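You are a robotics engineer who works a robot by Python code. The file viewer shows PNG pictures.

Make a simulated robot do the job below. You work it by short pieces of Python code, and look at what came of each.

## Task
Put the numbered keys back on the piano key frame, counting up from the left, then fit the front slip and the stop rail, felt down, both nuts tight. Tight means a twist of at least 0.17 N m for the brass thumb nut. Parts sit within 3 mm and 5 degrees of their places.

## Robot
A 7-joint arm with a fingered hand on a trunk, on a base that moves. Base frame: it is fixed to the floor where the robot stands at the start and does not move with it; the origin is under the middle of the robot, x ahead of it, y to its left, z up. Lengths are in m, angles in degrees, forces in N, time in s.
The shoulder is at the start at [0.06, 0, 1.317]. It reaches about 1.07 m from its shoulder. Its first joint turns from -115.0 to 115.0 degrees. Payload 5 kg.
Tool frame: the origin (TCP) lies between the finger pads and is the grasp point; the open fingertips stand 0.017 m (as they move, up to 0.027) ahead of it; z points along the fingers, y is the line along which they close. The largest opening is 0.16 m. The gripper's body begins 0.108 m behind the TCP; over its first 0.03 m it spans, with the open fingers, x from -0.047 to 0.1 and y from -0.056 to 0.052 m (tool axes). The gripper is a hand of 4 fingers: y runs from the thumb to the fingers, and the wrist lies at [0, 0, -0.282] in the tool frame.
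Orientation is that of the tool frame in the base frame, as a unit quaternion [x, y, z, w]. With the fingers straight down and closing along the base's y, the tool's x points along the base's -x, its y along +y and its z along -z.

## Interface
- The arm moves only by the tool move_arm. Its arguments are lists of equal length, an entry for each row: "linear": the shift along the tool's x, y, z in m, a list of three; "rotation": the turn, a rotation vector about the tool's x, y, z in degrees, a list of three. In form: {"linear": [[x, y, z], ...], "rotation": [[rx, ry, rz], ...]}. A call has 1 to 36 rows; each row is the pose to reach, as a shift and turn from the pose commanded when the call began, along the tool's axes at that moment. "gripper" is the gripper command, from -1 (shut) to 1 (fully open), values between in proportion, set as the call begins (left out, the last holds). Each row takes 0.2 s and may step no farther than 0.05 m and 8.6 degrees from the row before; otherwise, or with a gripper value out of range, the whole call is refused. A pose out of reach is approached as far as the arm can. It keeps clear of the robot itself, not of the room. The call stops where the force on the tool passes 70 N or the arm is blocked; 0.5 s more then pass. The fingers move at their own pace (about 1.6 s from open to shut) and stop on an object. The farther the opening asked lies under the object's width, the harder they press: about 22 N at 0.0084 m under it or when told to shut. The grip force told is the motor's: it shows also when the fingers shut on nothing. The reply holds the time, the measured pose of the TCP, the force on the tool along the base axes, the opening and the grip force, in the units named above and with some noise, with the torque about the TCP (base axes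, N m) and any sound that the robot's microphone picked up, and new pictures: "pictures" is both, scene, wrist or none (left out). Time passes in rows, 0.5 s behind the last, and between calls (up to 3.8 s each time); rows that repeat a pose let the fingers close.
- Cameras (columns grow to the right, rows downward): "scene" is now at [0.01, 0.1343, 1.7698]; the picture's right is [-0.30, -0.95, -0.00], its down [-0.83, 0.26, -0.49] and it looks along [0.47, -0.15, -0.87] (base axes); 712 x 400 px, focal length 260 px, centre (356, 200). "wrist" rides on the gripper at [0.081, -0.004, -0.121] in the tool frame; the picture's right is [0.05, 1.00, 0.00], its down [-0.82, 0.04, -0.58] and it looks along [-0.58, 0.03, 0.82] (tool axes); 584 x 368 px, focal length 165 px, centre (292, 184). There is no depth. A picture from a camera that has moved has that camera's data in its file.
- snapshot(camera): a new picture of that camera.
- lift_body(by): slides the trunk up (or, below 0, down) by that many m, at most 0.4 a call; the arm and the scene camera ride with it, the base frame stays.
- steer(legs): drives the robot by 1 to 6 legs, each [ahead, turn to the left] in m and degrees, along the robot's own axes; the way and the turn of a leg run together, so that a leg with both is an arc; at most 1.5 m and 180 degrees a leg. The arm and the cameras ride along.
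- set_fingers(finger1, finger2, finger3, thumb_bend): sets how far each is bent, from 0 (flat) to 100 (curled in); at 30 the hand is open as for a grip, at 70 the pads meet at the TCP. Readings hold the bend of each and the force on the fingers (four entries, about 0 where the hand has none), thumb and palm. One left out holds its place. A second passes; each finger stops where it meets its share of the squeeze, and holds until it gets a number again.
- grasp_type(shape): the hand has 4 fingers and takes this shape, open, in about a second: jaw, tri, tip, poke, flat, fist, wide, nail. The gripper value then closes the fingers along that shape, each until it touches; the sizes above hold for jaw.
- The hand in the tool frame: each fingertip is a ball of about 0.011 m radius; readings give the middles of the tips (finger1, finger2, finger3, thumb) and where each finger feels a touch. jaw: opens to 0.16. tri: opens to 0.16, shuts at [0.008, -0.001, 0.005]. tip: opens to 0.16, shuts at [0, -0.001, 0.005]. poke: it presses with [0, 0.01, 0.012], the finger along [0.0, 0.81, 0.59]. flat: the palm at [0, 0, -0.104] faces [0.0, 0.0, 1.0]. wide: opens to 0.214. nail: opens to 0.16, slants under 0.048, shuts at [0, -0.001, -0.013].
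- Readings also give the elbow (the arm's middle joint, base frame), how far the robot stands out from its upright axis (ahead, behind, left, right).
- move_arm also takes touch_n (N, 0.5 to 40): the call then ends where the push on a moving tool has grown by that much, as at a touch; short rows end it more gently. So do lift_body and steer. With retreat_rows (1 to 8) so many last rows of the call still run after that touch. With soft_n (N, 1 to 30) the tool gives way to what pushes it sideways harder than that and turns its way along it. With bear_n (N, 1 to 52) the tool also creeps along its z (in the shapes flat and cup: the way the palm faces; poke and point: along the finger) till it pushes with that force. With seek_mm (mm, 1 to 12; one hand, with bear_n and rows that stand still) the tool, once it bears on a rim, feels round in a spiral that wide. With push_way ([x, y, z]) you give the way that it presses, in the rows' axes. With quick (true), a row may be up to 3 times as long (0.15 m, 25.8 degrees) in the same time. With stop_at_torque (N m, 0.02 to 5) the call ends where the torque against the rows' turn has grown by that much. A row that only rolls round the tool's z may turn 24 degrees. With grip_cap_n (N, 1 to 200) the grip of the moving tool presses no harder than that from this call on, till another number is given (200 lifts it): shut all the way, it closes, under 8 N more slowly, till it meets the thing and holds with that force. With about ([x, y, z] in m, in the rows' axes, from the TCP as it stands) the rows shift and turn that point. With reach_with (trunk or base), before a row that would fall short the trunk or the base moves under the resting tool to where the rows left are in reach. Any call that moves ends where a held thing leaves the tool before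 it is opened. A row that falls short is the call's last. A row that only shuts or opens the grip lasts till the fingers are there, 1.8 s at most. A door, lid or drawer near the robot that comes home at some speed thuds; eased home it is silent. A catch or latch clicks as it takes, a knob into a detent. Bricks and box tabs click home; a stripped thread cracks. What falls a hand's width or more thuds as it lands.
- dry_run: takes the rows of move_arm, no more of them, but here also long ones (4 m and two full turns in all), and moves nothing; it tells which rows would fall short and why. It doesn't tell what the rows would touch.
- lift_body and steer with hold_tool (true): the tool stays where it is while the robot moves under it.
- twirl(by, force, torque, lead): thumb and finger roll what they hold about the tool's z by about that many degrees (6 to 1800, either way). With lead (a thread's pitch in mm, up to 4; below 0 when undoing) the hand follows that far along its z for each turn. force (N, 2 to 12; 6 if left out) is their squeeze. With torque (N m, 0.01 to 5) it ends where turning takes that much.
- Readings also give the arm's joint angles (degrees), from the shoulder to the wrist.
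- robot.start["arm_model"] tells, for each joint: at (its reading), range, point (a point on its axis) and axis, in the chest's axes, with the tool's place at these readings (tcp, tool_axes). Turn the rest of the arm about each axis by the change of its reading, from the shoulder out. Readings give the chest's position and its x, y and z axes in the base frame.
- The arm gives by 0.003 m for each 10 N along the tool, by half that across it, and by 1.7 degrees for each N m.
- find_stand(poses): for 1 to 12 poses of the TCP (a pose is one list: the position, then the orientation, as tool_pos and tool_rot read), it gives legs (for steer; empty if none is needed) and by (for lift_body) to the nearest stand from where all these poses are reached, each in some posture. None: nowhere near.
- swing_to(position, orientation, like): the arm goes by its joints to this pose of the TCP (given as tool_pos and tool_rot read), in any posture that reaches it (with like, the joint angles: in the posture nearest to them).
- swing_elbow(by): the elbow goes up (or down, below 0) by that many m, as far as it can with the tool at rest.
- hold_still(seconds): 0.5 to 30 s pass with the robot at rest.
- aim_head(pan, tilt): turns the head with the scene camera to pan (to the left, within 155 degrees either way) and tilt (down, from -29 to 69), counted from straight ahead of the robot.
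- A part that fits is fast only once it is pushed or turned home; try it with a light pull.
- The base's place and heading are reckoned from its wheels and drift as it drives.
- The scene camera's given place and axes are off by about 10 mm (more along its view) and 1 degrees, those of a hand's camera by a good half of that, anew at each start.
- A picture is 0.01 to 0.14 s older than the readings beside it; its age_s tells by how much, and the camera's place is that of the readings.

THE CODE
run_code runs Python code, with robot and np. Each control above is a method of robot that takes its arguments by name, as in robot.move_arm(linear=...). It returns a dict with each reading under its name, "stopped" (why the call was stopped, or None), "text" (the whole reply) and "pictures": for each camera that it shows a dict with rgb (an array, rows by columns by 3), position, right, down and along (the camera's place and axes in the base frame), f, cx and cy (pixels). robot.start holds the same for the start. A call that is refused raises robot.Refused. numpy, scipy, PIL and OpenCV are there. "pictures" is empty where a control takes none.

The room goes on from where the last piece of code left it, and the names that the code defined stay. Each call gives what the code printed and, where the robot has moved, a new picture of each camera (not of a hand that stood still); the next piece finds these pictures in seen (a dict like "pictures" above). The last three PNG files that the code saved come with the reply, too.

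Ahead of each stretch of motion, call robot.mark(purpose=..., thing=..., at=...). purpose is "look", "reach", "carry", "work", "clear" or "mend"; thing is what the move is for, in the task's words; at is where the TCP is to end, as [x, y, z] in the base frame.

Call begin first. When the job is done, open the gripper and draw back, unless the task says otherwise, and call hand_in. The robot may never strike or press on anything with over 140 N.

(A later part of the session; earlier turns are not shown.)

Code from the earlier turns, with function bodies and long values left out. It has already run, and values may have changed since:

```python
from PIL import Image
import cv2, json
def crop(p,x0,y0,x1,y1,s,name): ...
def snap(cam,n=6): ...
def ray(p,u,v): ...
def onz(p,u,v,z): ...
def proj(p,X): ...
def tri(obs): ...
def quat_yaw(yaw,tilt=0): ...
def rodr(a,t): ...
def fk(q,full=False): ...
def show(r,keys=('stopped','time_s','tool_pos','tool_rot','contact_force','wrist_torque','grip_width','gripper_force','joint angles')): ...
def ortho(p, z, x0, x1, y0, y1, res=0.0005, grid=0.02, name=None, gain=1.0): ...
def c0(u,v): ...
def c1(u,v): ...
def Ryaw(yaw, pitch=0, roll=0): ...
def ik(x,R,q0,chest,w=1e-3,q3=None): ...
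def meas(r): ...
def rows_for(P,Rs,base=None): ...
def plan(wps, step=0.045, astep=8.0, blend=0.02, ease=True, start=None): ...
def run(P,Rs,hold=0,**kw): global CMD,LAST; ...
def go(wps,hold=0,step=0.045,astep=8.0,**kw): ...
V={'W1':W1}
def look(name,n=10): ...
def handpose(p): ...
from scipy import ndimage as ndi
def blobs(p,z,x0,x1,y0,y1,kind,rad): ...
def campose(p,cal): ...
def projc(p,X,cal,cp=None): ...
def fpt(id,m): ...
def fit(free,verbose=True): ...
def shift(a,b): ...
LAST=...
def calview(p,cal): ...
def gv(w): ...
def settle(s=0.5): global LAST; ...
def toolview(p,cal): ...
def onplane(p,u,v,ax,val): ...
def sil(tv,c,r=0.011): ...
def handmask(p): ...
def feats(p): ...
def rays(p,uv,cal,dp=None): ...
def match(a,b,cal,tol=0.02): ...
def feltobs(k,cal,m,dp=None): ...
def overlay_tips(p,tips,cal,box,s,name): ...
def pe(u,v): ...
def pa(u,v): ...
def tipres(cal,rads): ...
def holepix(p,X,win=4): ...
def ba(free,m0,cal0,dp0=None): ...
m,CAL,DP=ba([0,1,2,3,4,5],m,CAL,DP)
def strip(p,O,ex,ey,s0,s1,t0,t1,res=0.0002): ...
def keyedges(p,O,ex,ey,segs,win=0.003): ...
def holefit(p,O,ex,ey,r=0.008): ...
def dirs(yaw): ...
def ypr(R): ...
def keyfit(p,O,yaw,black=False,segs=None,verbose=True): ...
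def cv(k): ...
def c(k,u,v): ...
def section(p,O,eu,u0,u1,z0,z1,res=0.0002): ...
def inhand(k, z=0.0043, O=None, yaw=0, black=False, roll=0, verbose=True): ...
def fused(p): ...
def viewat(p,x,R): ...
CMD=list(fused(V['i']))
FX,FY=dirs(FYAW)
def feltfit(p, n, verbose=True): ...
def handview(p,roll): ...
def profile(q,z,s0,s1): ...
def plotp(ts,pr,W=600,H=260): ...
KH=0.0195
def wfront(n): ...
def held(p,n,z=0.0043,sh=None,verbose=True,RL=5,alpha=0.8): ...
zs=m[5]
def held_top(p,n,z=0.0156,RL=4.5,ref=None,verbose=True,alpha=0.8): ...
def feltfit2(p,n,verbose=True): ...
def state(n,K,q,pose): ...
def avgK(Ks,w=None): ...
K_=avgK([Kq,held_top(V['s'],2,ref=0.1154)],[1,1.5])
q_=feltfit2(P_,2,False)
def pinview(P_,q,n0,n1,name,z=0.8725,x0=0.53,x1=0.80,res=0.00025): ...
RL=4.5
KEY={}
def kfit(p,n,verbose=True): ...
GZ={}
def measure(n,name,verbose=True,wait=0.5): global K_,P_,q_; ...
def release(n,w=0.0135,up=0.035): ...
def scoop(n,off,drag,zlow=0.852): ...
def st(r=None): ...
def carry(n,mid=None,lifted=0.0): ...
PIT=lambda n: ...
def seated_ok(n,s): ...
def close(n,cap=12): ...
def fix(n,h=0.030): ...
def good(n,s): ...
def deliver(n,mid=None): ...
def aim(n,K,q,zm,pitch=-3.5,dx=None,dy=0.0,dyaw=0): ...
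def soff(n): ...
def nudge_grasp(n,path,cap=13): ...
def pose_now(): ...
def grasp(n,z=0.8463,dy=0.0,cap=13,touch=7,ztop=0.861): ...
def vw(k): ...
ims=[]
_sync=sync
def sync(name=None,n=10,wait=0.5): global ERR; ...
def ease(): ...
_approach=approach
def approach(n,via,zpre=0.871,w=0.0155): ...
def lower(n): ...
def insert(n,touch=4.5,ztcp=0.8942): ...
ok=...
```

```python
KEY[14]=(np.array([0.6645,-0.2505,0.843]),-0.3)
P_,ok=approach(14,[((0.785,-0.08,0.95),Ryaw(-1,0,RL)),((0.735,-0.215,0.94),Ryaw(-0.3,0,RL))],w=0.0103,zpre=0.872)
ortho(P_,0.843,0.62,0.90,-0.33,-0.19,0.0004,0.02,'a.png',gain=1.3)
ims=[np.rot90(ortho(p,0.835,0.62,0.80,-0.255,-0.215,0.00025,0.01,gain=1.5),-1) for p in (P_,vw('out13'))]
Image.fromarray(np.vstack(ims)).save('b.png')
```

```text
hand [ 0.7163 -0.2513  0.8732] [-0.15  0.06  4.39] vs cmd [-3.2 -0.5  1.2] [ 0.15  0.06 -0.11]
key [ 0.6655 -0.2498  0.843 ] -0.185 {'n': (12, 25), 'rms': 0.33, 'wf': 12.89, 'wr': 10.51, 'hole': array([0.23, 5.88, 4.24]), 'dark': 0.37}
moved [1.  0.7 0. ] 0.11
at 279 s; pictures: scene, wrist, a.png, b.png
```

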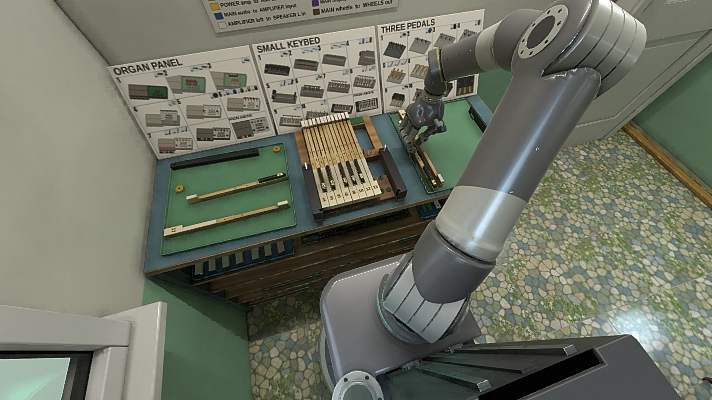

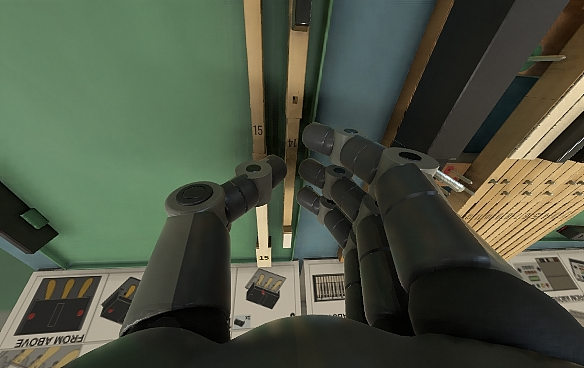

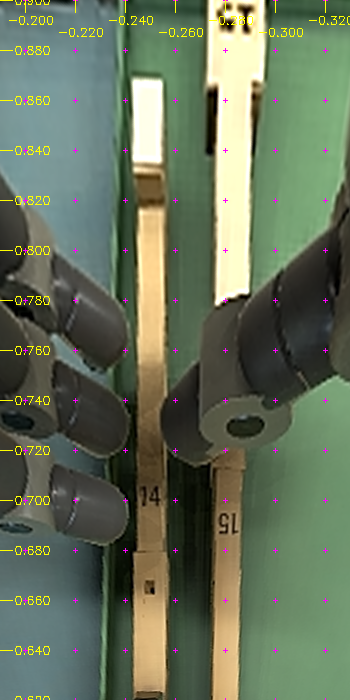

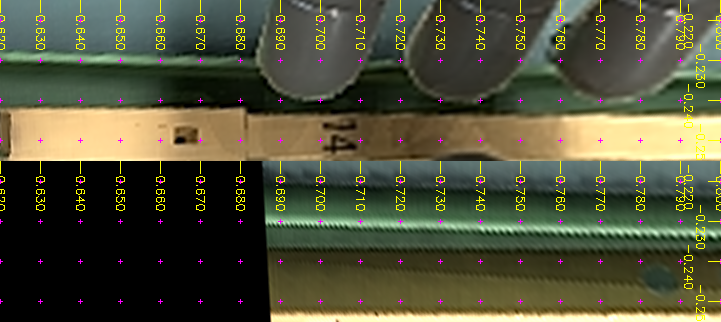

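```python
O,yw=KEY[14];ex,ey=dirs(yw);G=(O+ex*0.055)*[1,1,0];R=Ryaw(yw,0,RL);Z=lambda z:np.array([0,0,z])
go([(G+ey*0.002+Z(0.863),R,0.005),(G+ey*0.002+Z(0.8553),R)],step=0.003,touch_n=6);st()
sync('tmp',1,wait=0)
if CMD[0][2]<0.8585:
    go([(G-ey*0.018+Z(0.8548),R)],step=0.004,gripper=gv(0.018),touch_n=12);st()
    P_=sync('sc14',8,wait=0)
    ortho(P_,0.843,0.62,0.90,-0.35,-0.21,0.0005,0.02,'a.png',gain=1.3)
    KEY[14]=(O-ey*0.011,yw);O2,y2,info=kfit(P_,14)
```

```text
t 280.5 [ 0.7182 -0.2469  0.8556] [-0.1 -0.1  4.8] F [0.4, -0.1, 1.8] w 0.0079 ff [0.1, 0.0, 0.1, 0.0, 0.6, 0.0]  touch: [-, -, -, [-0.0007, -0.018, 0.0108]]
hand [ 0.7187 -0.247   0.8556] [-0.14  0.01  4.85] vs cmd [-1.7  1.   0.3] [0.05 0.01 0.35]
t 282.1 [ 0.7212 -0.2682  0.8561] [-0.2  0.1  4.5] F [-0.4, -0.3, 0.5] w 0.0167 ff [0.5, 0.1, 0.0, 0.2, 0.3, 0.1]  touch: [[0.0313, 0.0123, 0.0127], -, -, [-0.0013, -0.0327, 0.0086]]
hand [ 0.721  -0.2685  0.8556] [-0.19  0.13  4.46] vs cmd [ 0.6 -0.5  0.8] [-0.    0.13 -0.04]
key [ 0.6652 -0.2586  0.843 ] -4.541 {'n': (12, 27), 'rms': 0.18, 'wf': 12.9, 'wr': 10.36, 'hole': array([0.1 , 6.05, 4.45]), 'dark': 0.3}
at 282 s; pictures: scene, wrist, a.png
```

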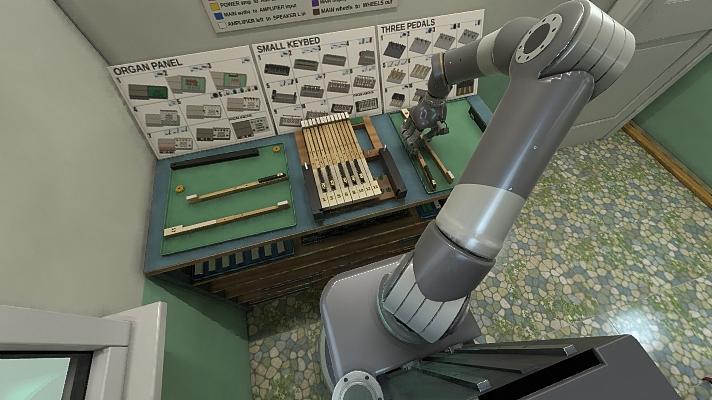

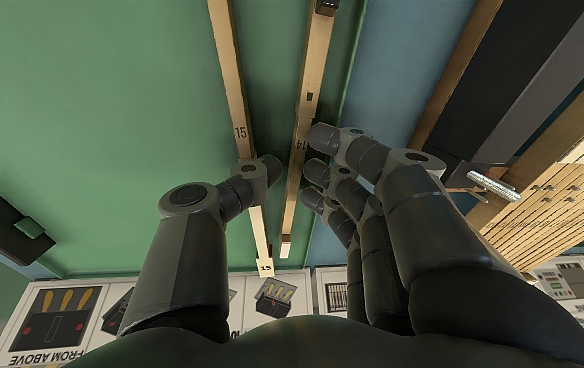

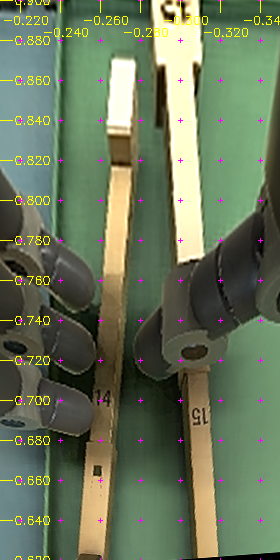

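```python
KEY[14]=(O2,y2);ex,ey=dirs(y2);G=(O2+ex*0.055)*[1,1,0]
go([(G+Z(0.8565),Ryaw(y2,0,RL))],step=0.003,astep=2.5,gripper=gv(0.0135))
ok=grasp(14,ztop=0.855)
if ok: print(deliver(14))
```

```text
t 283.8 [ 0.7217 -0.2622  0.8455] [-4.5 -0.1  4.5] F [0.7, 0.8, 0.1] w 0.0135 ff [0.1, 0.1, 0.0, 0.1, 0.0, 0.0]  
hand [ 0.7221 -0.2629  0.846 ] [-4.51 -0.11  4.41] vs cmd [ 2.1  0.1 -0.3] [ 0.03 -0.11 -0.09]
t 285.0 [ 0.7215 -0.2626  0.8457] [-4.6 -0.1  4.5] F [-0.2, -0.2, 0.3] w 0.0064 ff [4.1, 3.9, 4.4, 0.1, 12.4, 0.0]  mean force: [-0.06, 0.12, 0.39] touch: [[0.0306, 0.0043, 0.0047], [-0.0002, 0.0055, 0.0044], [-0.0296, 0.0055, 0.0059], [-0.0002, -0.0053, 0.0051]]
hand [ 0.7215 -0.2633  0.846 ] [-4.58 -0.09  4.42] vs cmd [-0.6 -0.4 -0. ] [-0.07  0.01  0.  ]
depth 0.003
held: hole s -56.8 top 0.84 bottom 0.95 yaw -0.01 roll 0.3 nR 21 21 nL 15 12 res -0.07 -0.08 0.03 -0.02 hole [5.7 4.3] 0.84
t 287.6 [ 0.7937 -0.0692  0.9267] [-0.9 -4.7  4.9] F [0.2, 0.2, -1.5] w 0.006 ff [4.1, 4.3, 4.2, 0.1, 12.6, 0.1]  touch: [[0.0294, 0.0052, 0.0055], [0.0003, 0.0049, 0.0056], [-0.0302, 0.0046, 0.006], [-0.0001, -0.0056, 0.0049]]
hand [ 0.794  -0.0691  0.927 ] [-0.8  -4.58  4.91] vs cmd [ 0.5  1.2 -0.8] [ 0.18 -0.08 -0.09]
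held: hole s -56.8 top 0.83 bottom 0.40 yaw -0.07 roll -1.3 nR 21 21 nL 1 12 res -0.01 -0.09 0.05 -0.01 hole [5.6 4.1] 0.86
  frame [ 0.09  1.52 -0.28] 0.0
  mouth vs pin: along 1.39 across 0.14 above seat 46.4 | yaw 0.11 pitch -4.58 roll -0.86 | front across -0.07, above rest 37.6
hand [ 0.793  -0.0714  0.9113] [-0.97 -4.54  5.84] vs cmd [ 0.1 -1.4 -0.2] [-0.05 -0.04  0.07]
held: hole s -56.8 top 0.71 bottom 0.46 yaw -0.06 roll -0.7 nR 21 20 nL 15 12 res 0.01 -0.09 0.04 0.02 hole [5.6 4.1] 0.87
  frame [0.26 1.32 0.19] -0.0
  mouth vs pin: along 0.19 across -1.40 above seat 30.3 | yaw -0.04 pitch -4.54 roll 0.60 | front across -1.33, above rest 21.6
t 291.4 [ 0.7937 -0.0694  0.8947] [-0.9 -4.4  5.3] F [0.9, -0.6, 0.0] w 0.0061 ff [4.3, 4.7, 4.3, 0.0, 13.2, 0.1]  touch: [[0.03, 0.0054, 0.0047], [-0.0002, 0.0048, 0.0062], [-0.0304, 0.0047, 0.0059], [0.0008, -0.0051, 0.0056]]
hand [ 0.7932 -0.0692  0.8944] [-0.85 -4.43  5.33] vs cmd [-0.4  0.8 -0.1] [0.08 0.08 0.09]
held: hole s -56.8 top 0.53 bottom 0.59 yaw -0.08 roll 0.2 nR 21 21 nL 14 12 res -0.08 -0.04 0.05 0.03 hole [5.6 4.2] 0.82
  frame [0.32 1.69 0.1 ] 0.0
  mouth vs pin: along 0.28 across 0.21 above seat 13.6 | yaw 0.06 pitch -4.42 roll 1.02 | front across 0.10, above rest 5.1
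  mean F ['mean force: [0.11, -0.06, -0.41]']
t 293.0 [ 0.7937 -0.0694  0.8952] [-0.9 -4.4  5.3] F [-0.1, -0.6, -0.6] w 0.0111 ff [0.1, 0.0, 0.0, 0.0, 0.0, 0.0]  mean force: [0.03, -0.06, -0.51]
hand [ 0.7926 -0.0694  0.9291] [-1.15 -1.62  4.49] vs cmd [-0.6 -0.2 -0.3] [-0.3  -0.12 -0.01]
True
at 294 s; pictures: scene, wrist, a.png
```

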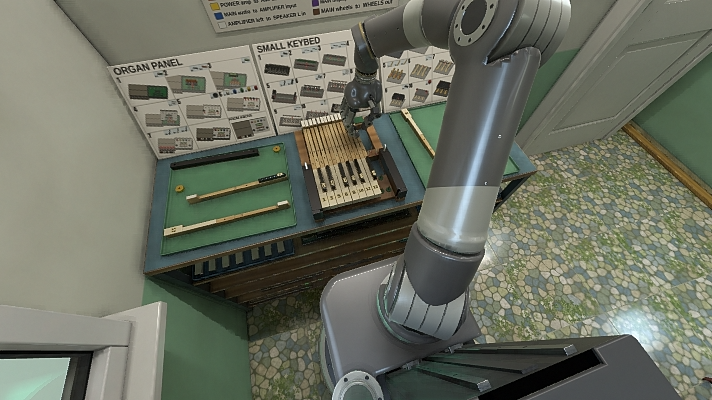

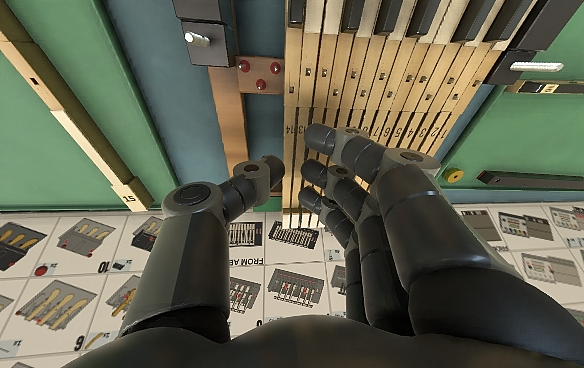

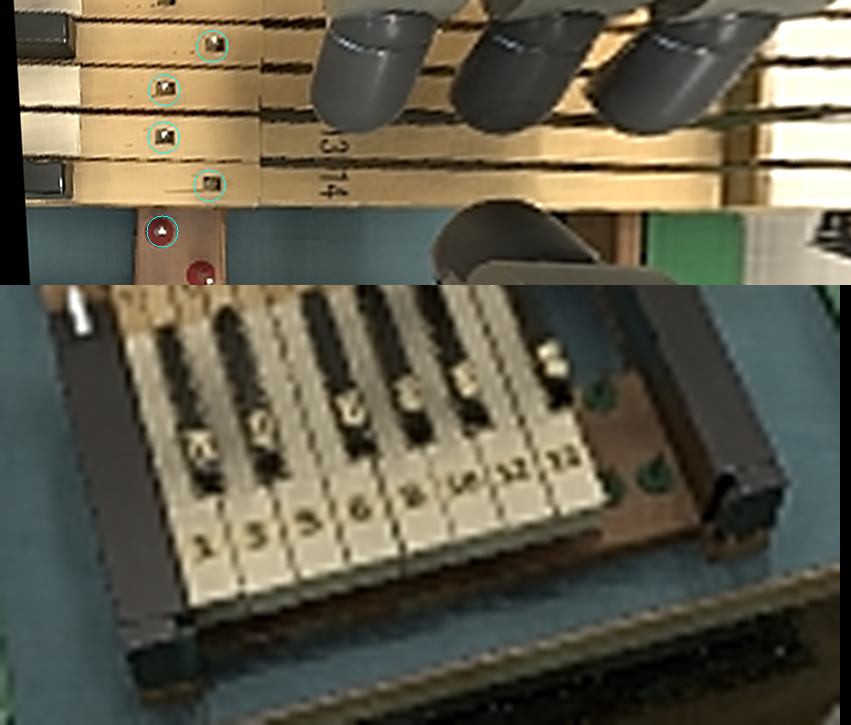

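```python
KEY[15]=(np.array([0.742,-0.3065,0.843]),-176.7)
q=vw('out14');O,yw,info=kfit(q,15);KEY[15]=(O,yw) if info['n'][0]>5 else KEY[15]
O,yw=KEY[15];G=O+dirs(yw)[0]*0.069
wp=[((0.785,-0.085,0.95),Ryaw(-10,0,RL)),((0.735,-0.19,0.955),Ryaw(-88,0,RL)),((0.685,-0.29,0.93),Ryaw(-165,0,RL))]
lin,rot=rows_for(*plan(wp+[((G[0],G[1],0.891),Ryaw(yw,0,RL)),((G[0],G[1],0.871),Ryaw(yw,0,RL),0.02)]));print(len(lin),robot.dry_run(linear=lin,rotation=rot)['text'][:200])
def rows_for(P,Rs,base=None):
    p0,r0=base or CMD
    return [r0.inv().apply(p-p0).tolist() for p in P],[(r0.inv()*r).as_rotvec(degrees=True).tolist() for r in Rs]
P_,ok=approach(15,wp);st();print(LAST['joint angles'])
if ok: ok=grasp(15)
if ok: print(deliver(15))
```

```text
key [ 0.7425 -0.309   0.843 ] -178.512 {'n': (21, 0), 'rms': 0.54, 'wf': 13.12, 'wr': None, 'hole': array([-0.21,  5.54,  3.76]), 'dark': 0.05}
24 every row is in reach
fingertips at the last pose, as now bent (base frame): [[0.703, -0.327, 0.867], [0.673, -0.328, 0.866], [0.643, -0.329, 0.866], [0.672, -0.292, 0.865]]
hand [ 0.6716 -0.3143  0.8711] [-178.57   -0.2     4.54] vs cmd [-2.  -3.5  0.1] [-0.06 -0.2   0.04]
key [ 0.7403 -0.3067  0.843 ] -176.586 {'n': (16, 37), 'rms': 0.29, 'wf': 12.9, 'wr': 10.62, 'hole': array([0.03, 5.28, 4.14]), 'dark': 0.16}
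moved [-2.2  2.3  0. ] 1.93
t 299.9 [ 0.6722 -0.314   0.8711] [-178.6   -0.2    4.5] F [-0.2, -0.1, -0.4] w 0.0136 ff [0.1, 0.0, 0.1, 0.0, 0.0, 0.1]  mean force: [-0.12, 0.07, 0.4]
[30.2, 32.0, -3.0, 104.1, -16.1, 48.4, 45.6]
t 301.3 [ 0.6713 -0.3096  0.847 ] [-176.7    0.2    4.7] F [0.0, 0.4, -0.1] w 0.0136 ff [0.1, 0.1, 0.0, 0.1, 0.2, 0.1]  
hand [ 0.6712 -0.3098  0.8471] [-176.73    0.17    4.7 ] vs cmd [-0.2  1.   0.8] [-0.14  0.17  0.2 ]
t 302.4 [ 0.6714 -0.3095  0.8472] [-176.7    0.2    4.7] F [-0.5, -0.1, 0.0] w 0.0049 ff [4.1, 4.1, 4.4, 0.0, 12.6, 0.0]  mean force: [-0.08, 0.01, 0.18] touch: [[0.0301, 0.0057, 0.0059], [-0.0002, 0.0052, 0.0066], [-0.0306, 0.0056, 0.0065], [0.0002, -0.0051, 0.0043]]
hand [ 0.6713 -0.3097  0.8472] [-176.72    0.18    4.71] vs cmd [0.  0.1 0.2] [0.01 0.01 0.01]
depth 0.0042
held: hole s -69.3 top 1.10 bottom 1.41 yaw -0.29 roll 0.9 nR 21 21 nL 15 12 res -0.18 0.24 0.05 -0.17 hole [5.4 4.2] 0.98
t 308.9 [ 0.7908 -0.082   0.9297] [-0.7 -3.6  5. ] F [0.3, 0.1, -0.3] w 0.005 ff [4.4, 4.1, 4.7, 0.0, 13.3, 0.0]  touch: [[0.0299, 0.0044, 0.005], [-0.0002, 0.0049, 0.0058], [-0.0302, 0.0039, 0.0057], [-0.0002, -0.0052, 0.0046]]
hand [ 0.7909 -0.082   0.9292] [-0.78 -3.7   5.04] vs cmd [-0.6  2.7 -0.1] [0.07 0.21 0.05]
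held: hole s -69.7 top 1.16 bottom 0.94 yaw -0.34 roll -0.7 nR 19 21 nL 14 12 res -0.05 -0.12 -0.11 0.02 hole [5.5 4.2] 1.09
  frame [-0.07  1.3  -0.  ] -0.0
  mouth vs pin: along -0.47 across 2.04 above seat 47.1 | yaw -0.13 pitch -3.69 roll -0.10 | front across 2.36, above rest 37.6
hand [ 0.7924 -0.0841  0.913 ] [-0.77 -3.78  5.06] vs cmd [ 1.4  0.2 -0.4] [-0.12  0.12 -0.07]
held: hole s -69.7 top 0.92 bottom 0.80 yaw -0.32 roll -0.3 nR 21 20 nL 15 12 res -0.04 -0.06 0.03 -0.05 hole [5.4 4.3] 1.05
  frame [0.06 1.34 0.  ] -0.0
  mouth vs pin: along 1.01 across -0.13 above seat 30.8 | yaw -0.10 pitch -3.78 roll 0.24 | front across 0.13, above rest 21.1
t 312.9 [ 0.7915 -0.0844  0.894 ] [-0.3 -4.   4.8] F [-0.3, 1.9, -1.5] w 0.005 ff [4.7, 4.6, 4.5, 0.1, 12.5, 0.0]  touch: [[0.0297, 0.0056, 0.0049], [-0.0008, 0.0048, 0.0057], [-0.0304, 0.0049, 0.0062], [-0.0001, -0.005, 0.0045]]
hand [ 0.7916 -0.0846  0.8943] [-0.39 -4.    5.02] vs cmd [-0.2 -0.6  0.1] [ 0.28 -0.1   0.2 ]
held: hole s -69.7 top 1.54 bottom 1.73 yaw -0.79 roll 0.5 nR 21 21 nL 15 12 res -0.01 -0.07 0.07 -0.07 hole [5.4 4.3] 1.69
  frame [0.43 1.34 0.09] 0.0
  mouth vs pin: along -0.14 across -0.20 above seat 11.8 | yaw -0.20 pitch -4.00 roll 1.12 | front across 0.31, above rest 1.5
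  mean F ['mean force: [0.13, 2.17, -0.06]']
t 314.4 [ 0.7916 -0.0848  0.8939] [-0.3 -4.   4.8] F [-0.7, 0.2, -0.3] w 0.0116 ff [0.2, 0.0, 0.0, 0.0, 0.0, 0.1]  mean force: [0.17, 0.89, 0.31]
hand [ 0.7916 -0.0831  0.9285] [-0.37 -1.72  4.59] vs cmd [ 0.   1.4 -0.8] [ 0.02 -0.22  0.09]
True
at 316 s; pictures: scene, wrist, a.png
```

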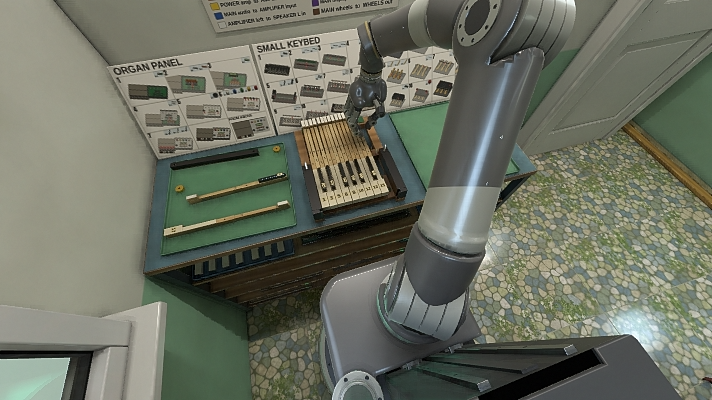

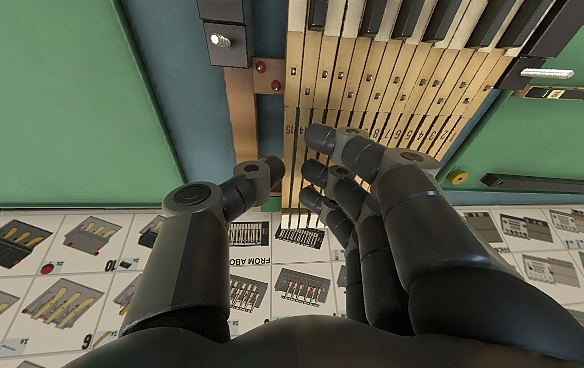

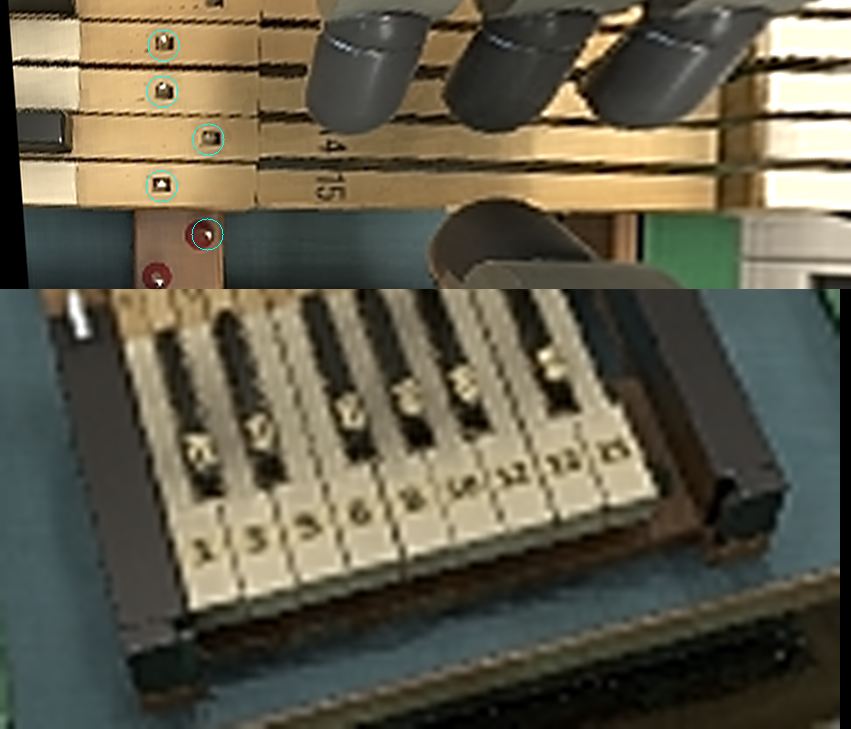

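```python
def edge1(p,O,d,nrm,s0,s1,win=0.003,ch=(1,1,1)):
    ss,ts,im,ok=strip(p,np.array(O,float),d,nrm,s0,s1,-win-0.002,win+0.002,0.0001)
    pr=(im@np.array(ch,float)).mean(0);g=abs(ndi.gaussian_filter1d(pr,3,order=1));i=np.argmax(np.where(abs(ts)<win,g,0))
    w=np.clip(g-0.3*g[i],0,None)*(abs(ts-ts[i])<0.001);return (w@ts)/w.sum()
FO=np.array([m[0],m[1],0]);fr=lambda a,b,z:FO+FX*a+FY*b+[0,0,z]
def cheek(p):
    return np.array([edge1(p,fr(0.002,-0.135,0.8775),FY,FX,-0.009,0.009),edge1(p,fr(-0.011,-0.148,0.8775),FX,FY,-0.009,0.009)])
rec=[]
for k,n in [('near13',13),('in13',13),('over14',14),('near14',14),('in14',14),('over15',15),('near15',15),('in15',15)]:
    p=vw(k);q=feltfit(p,n,False);c_=cheek(p)-[q[:3]@FX,q[:3]@FY];rec.append(c_);print(k,np.round(c_*1000,2),np.round(p['position'],3))
a=ortho(vw('near15'),0.8775,0.68,0.76,-0.17,-0.09,0.00018,0.01,gain=1.4)
b=ortho(vw('pre9'),0.8415,0.69,0.77,0.19,0.45,0.0004,0.02,gain=1.4);c_=ortho(vw('pre12'),0.8415,0.69,0.77,0.19,0.45,0.0004,0.02,gain=1.4)
Image.fromarray(np.hstack([a[:400],np.vstack([b[:200],c_[:200]])])).save('a.png')
```

```text
near13 [-1.71 -0.95] [ 0.713 -0.07   1.025]
in13 [-1.66 -3.68] [ 0.712 -0.071  1.006]
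over14 [-1.76 -0.13] [ 0.712 -0.084  1.039]
near14 [-1.79 -0.73] [ 0.711 -0.088  1.023]
in14 [-1.71  0.5 ] [ 0.712 -0.085  1.006]
over15 [-1.81 -0.6 ] [ 0.711 -0.097  1.042]
near15 [-1.81 -0.6 ] [ 0.712 -0.099  1.026]
in15 [-1.78 -0.54] [ 0.711 -0.1    1.007]
at 316 s; pictures: a.png
```

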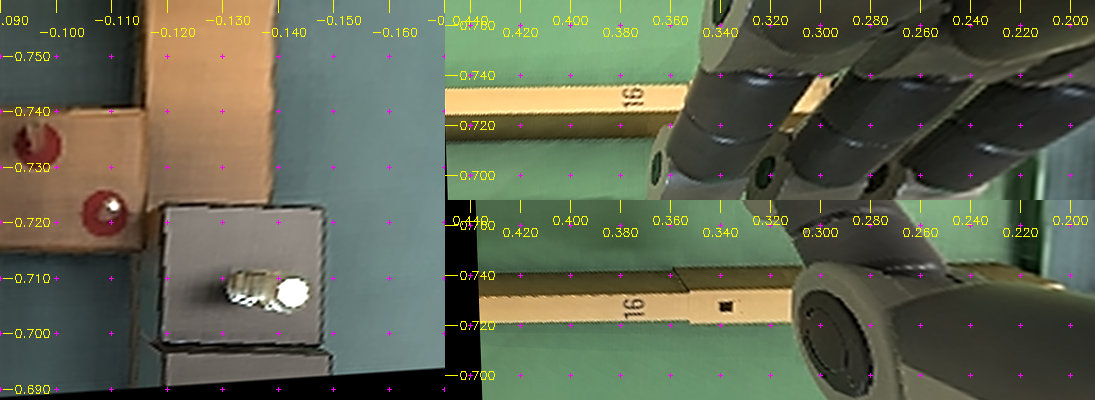

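```python
def cheek(p):
    return np.array([edge1(p,fr(0.002,-0.135,0.8775),FY,FX,-0.009,0.009,win=0.004),edge1(p,fr(-0.005,-0.1485,0.8775),FX,FY,-0.003,0.003,ch=(1,0,-1)),edge1(p,fr(0.022,-0.148,0.847),FX,FY,-0.012,0.012,ch=(1,0,-1),win=0.005)])
rec=[]
for k,n in [('near13',13),('in13',13),('over14',14),('near14',14),('in14',14),('over15',15),('near15',15),('in15',15)]:
    p=vw(k);q=feltfit(p,n,False);c_=cheek(p)-[q[:3]@FX,q[:3]@FY,q[:3]@FY];rec.append(c_);print(k,np.round(c_*1000,2))
CK=np.mean(rec[3:],0)
_feltfit=feltfit
def feltfit(p,n,verbose=True):
    q=_feltfit(p,n,verbose) if n<17 else None
    if n>=16:
        c_=cheek(p)-CK;d=FX*c_[0]+FY*(c_[1]+c_[2])/2;print('  cheek',np.round(c_*1000,2),'felt',None if q is None else np.round([q[:3]@FX*1000,q[:3]@FY*1000],2))
        q=np.r_[d if q is None else (d+q[:3])/2,0.0]
    return q
KEY[16]=(np.array([0.7275,0.3378,0.8415]),90.5);O,yw,info=keyfit(vw('pre12'),KEY[16][0],90.5,segs=[(-0.02,-0.005,0.0131),(0.018,0.09,0.0101)]);KEY[16]=(O,yw);G=O+dirs(yw)[0]*0.055
wp16=[((0.787,-0.05,0.952),Ryaw(6,0,RL)),((0.735,0.33,0.945),Ryaw(82,0,RL))]
lin,rot=rows_for(*plan(wp16+[((G[0],G[1],0.891),Ryaw(yw,0,RL)),((G[0],G[1],0.846),Ryaw(yw,0,RL),0.02)]));print(len(lin),robot.dry_run(linear=lin,rotation=rot)['text'][:400],LAST['joint angles'])
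```

```text
near13 [-1.71 -0.32  1.8 ]
in13 [-1.66 -0.34  2.06]
over14 [-1.76 -0.23  1.16]
near14 [-1.79 -0.64  0.95]
in14 [-1.71 -0.49  1.32]
over15 [-1.81 -0.6   0.38]
near15 [-1.81 -0.62  0.46]
in15 [-1.78 -0.71  0.56]
key [0.7276 0.3378 0.8415] 90.792 {'n': (5, 24), 'rms': 0.07, 'wf': 13.23, 'wr': 10.64, 'hole': array([0.08, 5.52, 4.12]), 'dark': 0.12}
15 every row is in reach
fingertips at the last pose, as now bent (base frame): [[0.709, 0.361, 0.842], [0.709, 0.391, 0.841], [0.707, 0.421, 0.841], [0.745, 0.392, 0.841]] [37.4, 36.4, 36.8, 95.1, -37.2, 64.1, -102.2]
at 316 s; pictures: scene, wrist
```

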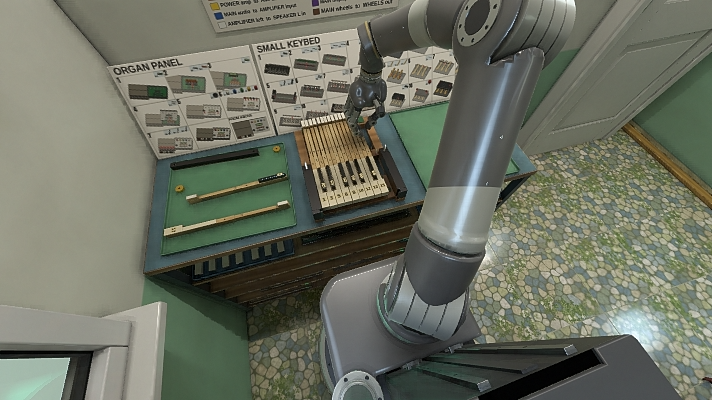

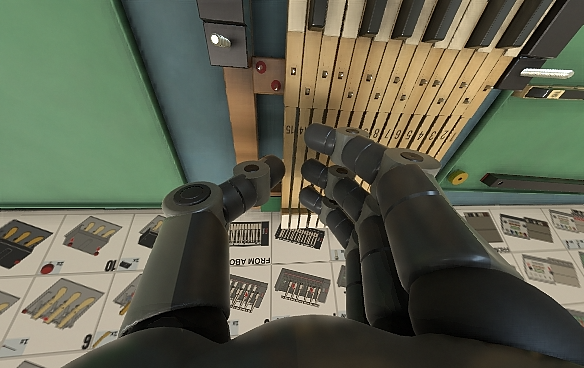

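```python
import inspect
P_,ok=approach(16,wp16); print(ok)
```

```text
hand [0.7283 0.3919 0.8711] [90.84  0.22  4.67] vs cmd [ 1.4 -0.8  0.1] [0.05 0.22 0.17]
key [0.7302 0.3406 0.8415] 90.953 {'n': (12, 19), 'rms': 0.23, 'wf': 12.97, 'wr': 10.28, 'hole': array([-0.02,  5.67,  4.06]), 'dark': 0.24}
moved [2.5 2.9 0. ] 0.16
True
at 319 s; pictures: scene, wrist
```

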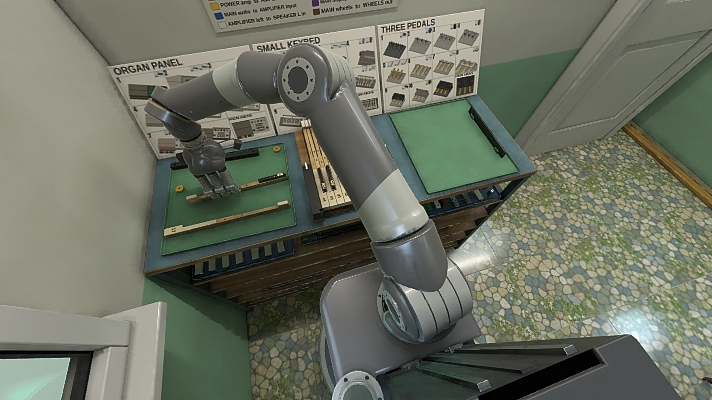

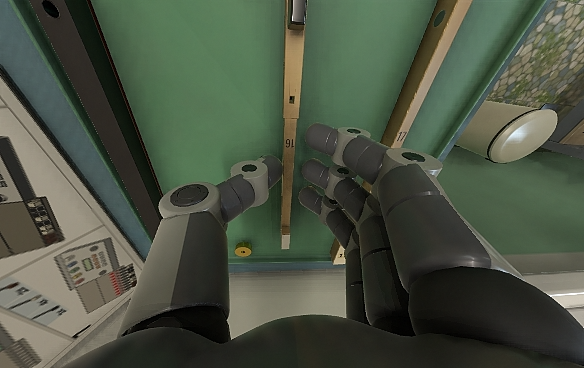

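```python
ok=grasp(16);print(ok)
if ok:
    s=carry(16); print(s)
```

```text
t 320.8 [0.7277 0.3942 0.8471] [90.7 -0.3  4.6] F [0.3, -0.4, -0.4] w 0.0137 ff [0.0, 0.0, 0.0, 0.1, 0.0, 0.0]  
hand [0.7279 0.3943 0.8464] [90.79 -0.2   4.6 ] vs cmd [-1.4 -1.3  0.1] [-0.17 -0.2   0.1 ]
t 321.9 [0.7277 0.3942 0.8474] [90.7 -0.3  4.6] F [0.1, -0.4, 0.5] w 0.0043 ff [4.0, 4.3, 4.5, 0.0, 12.6, 0.0]  mean force: [-0.25, 0.07, 0.2] touch: [[0.0299, 0.0049, 0.0068], [-0.0006, 0.0037, 0.0053], [-0.03, 0.0036, 0.0067], [0.0, -0.0062, 0.0049]]
hand [0.7279 0.3941 0.8465] [90.73 -0.22  4.61] vs cmd [ 0.  -0.2  0.2] [-0.06 -0.02  0.02]
depth 0.005
True
held: hole s -54.1 top 0.84 bottom 1.00 yaw -0.75 roll 0.5 nR 20 21 nL 15 12 res -0.12 0.19 0.05 -0.26 hole [5.6 4.4] 0.66
t 326.5 [ 0.7902 -0.0955  0.9305] [-0.4 -4.7  5. ] F [0.4, -0.3, -0.8] w 0.0043 ff [4.1, 4.2, 4.5, 0.1, 12.8, 0.0]  touch: [[0.0299, 0.005, 0.0056], [0.0002, 0.0049, 0.0059], [-0.0302, 0.0039, 0.0054], [-0.0002, -0.0068, 0.005]]
hand [ 0.7906 -0.0963  0.9301] [-0.46 -4.69  4.94] vs cmd [0.4 2.  0.5] [ 0.15 -0.19 -0.03]
held: hole s -54.0 top 0.73 bottom 0.65 yaw -0.64 roll -0.2 nR 19 21 nL 4 12 res 0.04 -0.12 -0.41 0.02 hole [5.6 4.3] 0.65
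  cheek [-0.4   1.7   0.88] felt [-0.36  1.65]
  frame [-0.35  1.48 -0.  ] 0.0
  mouth vs pin: along 1.90 across 1.22 above seat 47.3 | yaw -0.11 pitch -4.69 roll 0.24 | front across 1.44, above rest 38.3
(np.float64(0.0018956157523280929), np.float64(0.0012235001133923118), np.float64(0.04728376313244209), array([-0.1134, -4.6883,  0.2436]))
at 327 s; pictures: scene, wrist
```

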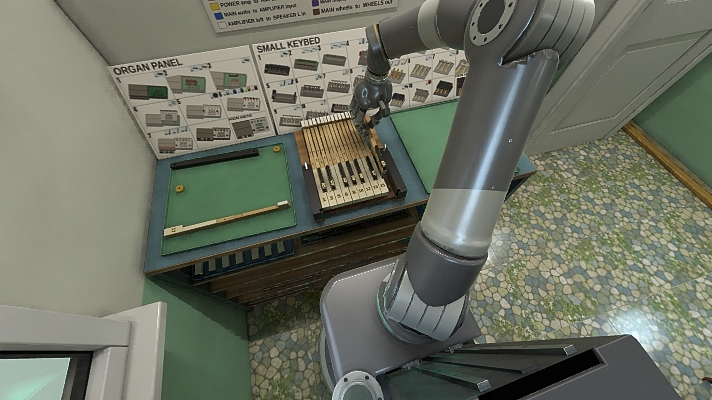

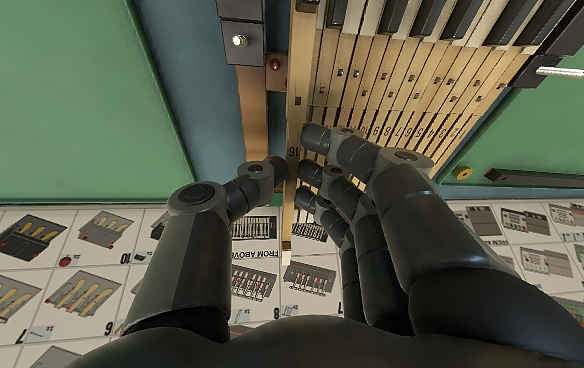

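```python
def feltfit(p,n,verbose=True):
    q=_feltfit(p,n,verbose) if n<17 else None
    if n>=16:
        c_=cheek(p)-CK;d=FX*c_[0]+FY*c_[1];print('  cheek',np.round(c_*1000,2),'felt',None if q is None else np.round([q[:3]@FX*1000,q[:3]@FY*1000],2))
        q=np.r_[d if q is None else (d+q[:3])/2,0.0]
    return q
q_=feltfit(P_,16,False)
n=16
s=lower(n)
if not good(n,s): s=fix(n)
if good(n,s):
    s=insert(n)
    if seated_ok(n,s): release(n);print('released')
    else: print('CHECK seat')
else: print('CHECK')
```

```text
cheek [-0.4   1.7   0.88] felt [-0.36  1.65]
hand [ 0.791  -0.0963  0.9146] [-0.45 -4.58  4.42] vs cmd [2. 1. 1.] [-0.1  -0.08 -0.27]
held: hole s -54.0 top 0.69 bottom 0.54 yaw -0.67 roll -0.5 nR 20 20 nL 14 12 res -0.01 -0.11 -0.01 0.02 hole [5.6 4.2] 0.67
  cheek [0.34 1.23 0.46] felt [0.34 1.27]
  frame [0.36 1.24 0.  ] 0.0
  mouth vs pin: along 1.52 across 1.05 above seat 31.9 | yaw -0.13 pitch -4.58 roll -0.49 | front across 1.31, above rest 23.1
t 330.7 [ 0.7886 -0.0983  0.9014] [-0.5 -4.2  5.1] F [0.2, 0.4, 0.6] w 0.0049 ff [4.5, 5.0, 4.4, 0.1, 13.6, 0.0] STOP stopped in row 8: the force on the tool changed by as much a touch: [[0.0318, 0.0049, 0.006], [0.0003, 0.0034, 0.0056], [-0.0299, 0.0029, 0.0063], [0.0003, -0.006, 0.0051]]
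hand [ 0.789  -0.0996  0.9011] [-0.48 -4.22  5.04] vs cmd [ 0.4 -1.3 -0.3] [ 0.05  0.01 -0.03]
code32:25: RuntimeWarning: Mean of empty slice.
  K=pr[(d<-W)&(d>-W-0.0012)].mean();Bg=pr[(d>W)&(d<W+0.001)].mean();Bg2=pr[(d>W+0.001)&(d<W+0.002)].mean()
numpy/_core/_methods.py:144: RuntimeWarning: invalid value encountered in divide
  ret = ret.dtype.type(ret / rcount)
Traceback (most recent call last):
  File "code92", line 12, in <module>
    s=insert(n)
  File "code82", line 18, in insert
    s=measure(n,'in%d'%n);print('  mean F',[l for l in LAST['text'].split('\n') if l.startswith('mean')]);return s
  File "code49", line 5, in measure
    P_=sync(name,12,wait);K_=held(V[name],n,z=GZ[n],RL=RL,verbose=verbose);q=feltfit(P_,n,False)
                             ~~~~^^^^^^^^^^^^^^^^^^^^^^^^^^^^^^^^^^^^^^^^^
  File "code32", line 37, in held
    x=least_squares(res,x,loss='soft_l1').x
      ~~~~~~~~~~~~~^^^^^^^^^^^^^^^^^^^^^^
ValueError: Residuals are not finite in the initial point.
at 331 s; pictures: scene, wrist
```

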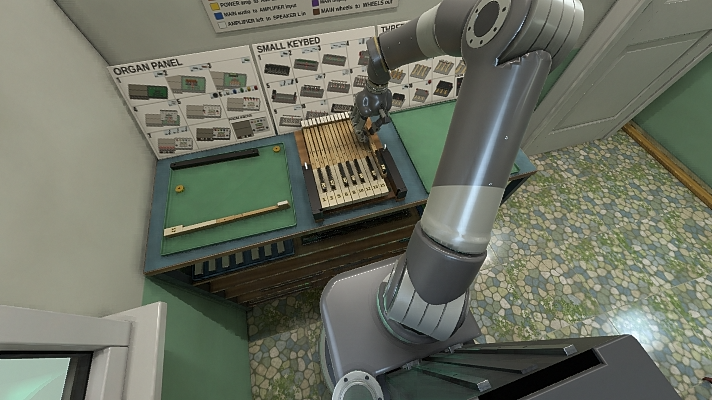

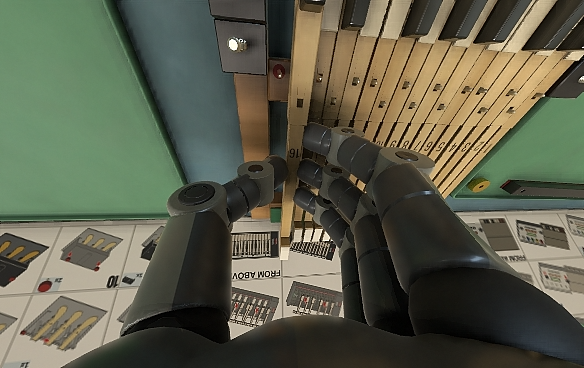

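```python
print(LAST['text'])
a=V['near16']['rgb'];b=V['in16']['rgb']
A=cv2.resize(a[0:270,220:370],None,fx=4,fy=4,interpolation=cv2.INTER_CUBIC);B=cv2.resize(b[0:270,220:370],None,fx=4,fy=4,interpolation=cv2.INTER_CUBIC)
Image.fromarray(np.clip(np.hstack([A,B]),0,255).astype(np.uint8)).save('a.png')
S=snap('scene',6);b=cv2.resize(S['rgb'][105:225,295:415],None,fx=8,fy=8,interpolation=cv2.INTER_CUBIC);Image.fromarray(np.clip(b,0,255).astype(np.uint8)).save('b.png')
```

```text
time_s: 331.2
tool_pos: [0.7885, -0.0983, 0.9017]
tool_rot: [0.002, 0.998, 0.044, 0.036]
contact_force: [1.0, 0.3, 0.5]
mean force: [1.19, 0.0, -0.17]
wrist_torque: [0.02, -0.01, 0.03]
grip_width: 0.0049
gripper_force: 13.5
shape: jaw
bend: [68.0, 69.0, 69.0, 68.0]
finger forces: [4.3, 5.0, 4.5, 0.1, 13.6, 0.0]
fingertips: [[0.0298, 0.0135, 0.006], [0.0004, 0.0124, 0.0061], [-0.0303, 0.0118, 0.0063], [-0.0001, -0.0153, 0.004]]
touch: [[0.0307, 0.0045, 0.0066], [0.0, 0.0044, 0.0063], [-0.0304, 0.003, 0.0063], [0.0006, -0.0062, 0.0056]]
joint angles: [40.1, 37.6, 36.8, 98.4, -36.4, 56.5, -100.8]
elbow: [0.4301, -0.1503, 1.3895]
trunk travel left (down, up): [-0.71, 0.28]
robot x, y, heading: [0.1583, 0.0002, -0.2]
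stands out: [0.674, 0.302, 0.345, 0.345]
chest position: [0.1586, -0.0006, 1.1012]
chest axes: [[1.0, -0.001, -0.0001], [0.001, 1.0, 0.0], [0.0001, 0.0, 1.0]]
head pan, tilt: [-17.5, 60.6]
at 331 s; pictures: a.png, b.png
```

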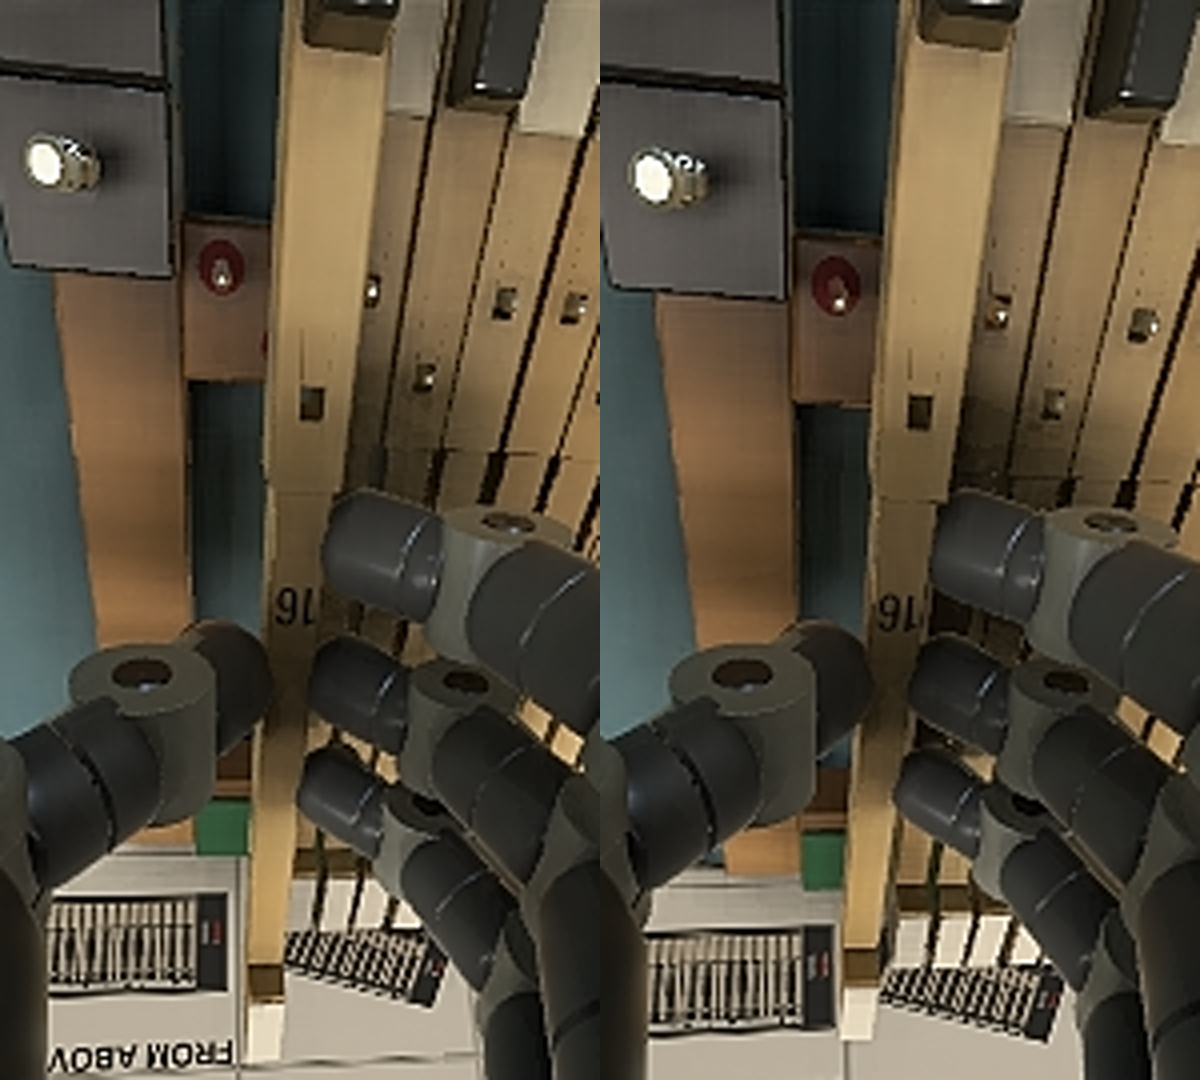

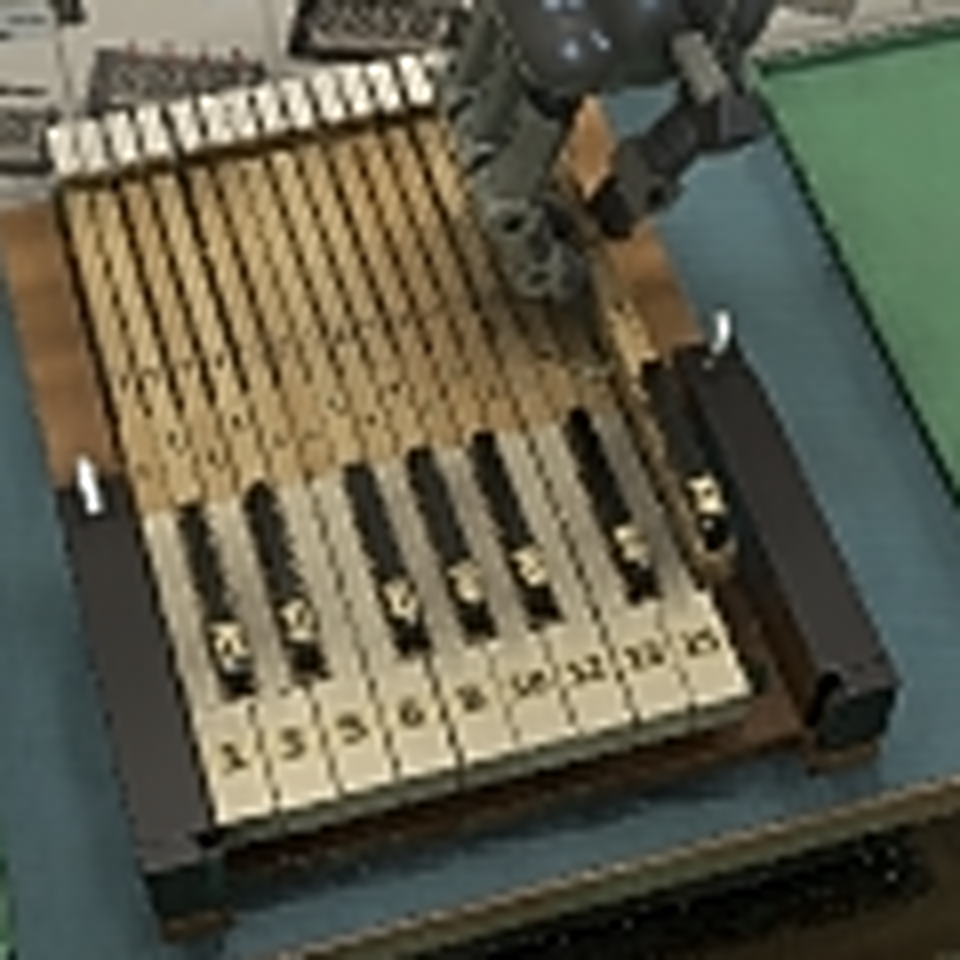

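```python
ims=[]
for nm in ['near16','in16']:
    q=handview(V[nm],RL)
    ex,ey=dirs(0)
    ss,ts,im,ok=strip(q,np.array([0,0,-GZ[16]]),ex,ey,-0.11,0.12,-0.022,0.022)
    ims.append(im)
    O=np.array([-0.055,0,-GZ[16]])
    for it in range(4):
        h=holefit(q,O,ex,ey,0.007);O=O+ex*h[0]+ey*h[1];print(nm,O,h)
im=np.hstack(ims);Image.fromarray(np.clip(im*1.3,0,255).astype(np.uint8)).save('a.png')
print(feltfit(vw('in16'),16,False), CMD[0], ypr(CMD[1]))
```

```text
near16 [-0.0539  0.0006 -0.005 ] (np.float64(0.0011253671898235988), np.float64(0.0006361361329619369), np.float32(0.0057582813), np.float32(0.0042719194), np.float32(0.29547438))
near16 [-0.054   0.0007 -0.005 ] (np.float64(-0.00011901967115307293), np.float64(4.004084946587958e-05), np.float32(0.005616754), np.float32(0.004226223), np.float32(0.30178747))
near16 [-0.054   0.0007 -0.005 ] (np.float64(-5.658488863109198e-06), np.float64(-2.275696441172631e-06), np.float32(0.0056376564), np.float32(0.004228654), np.float32(0.2964705))
near16 [-0.054   0.0007 -0.005 ] (np.float64(-1.2192185288249302e-06), np.float64(-1.333918253800475e-06), np.float32(0.005637215), np.float32(0.004230675), np.float32(0.29695356))
in16 [-0.0524  0.0017 -0.005 ] (np.float64(0.002564946371179465), np.float64(0.001688454586539439), np.float32(0.0060908385), np.float32(0.003880465), np.float32(0.22470747))
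in16 [-0.0527  0.0021 -0.005 ] (np.float64(-0.0002712032219073493), np.float64(0.0004111254092089164), np.float32(0.0057790373), np.float32(0.0043373494), np.float32(0.22347572))
in16 [-0.0526  0.0021 -0.005 ] (np.float64(6.65511782666278e-05), np.float64(-3.532548947812983e-06), np.float32(0.005874443), np.float32(0.0043479153), np.float32(0.22457278))
in16 [-0.0527  0.0021 -0.005 ] (np.float64(-1.8059529906842274e-05), np.float64(1.8355920547207535e-06), np.float32(0.005828773), np.float32(0.0043629147), np.float32(0.22113138))
  cheek [-0.04  1.12  0.28] felt [-0.06  1.35]
[-0.      0.0012 -0.      0.    ] [ 0.789  -0.0996  0.9011] [-0.4806 -4.2167  5.0352]
at 331 s; pictures: a.png
```

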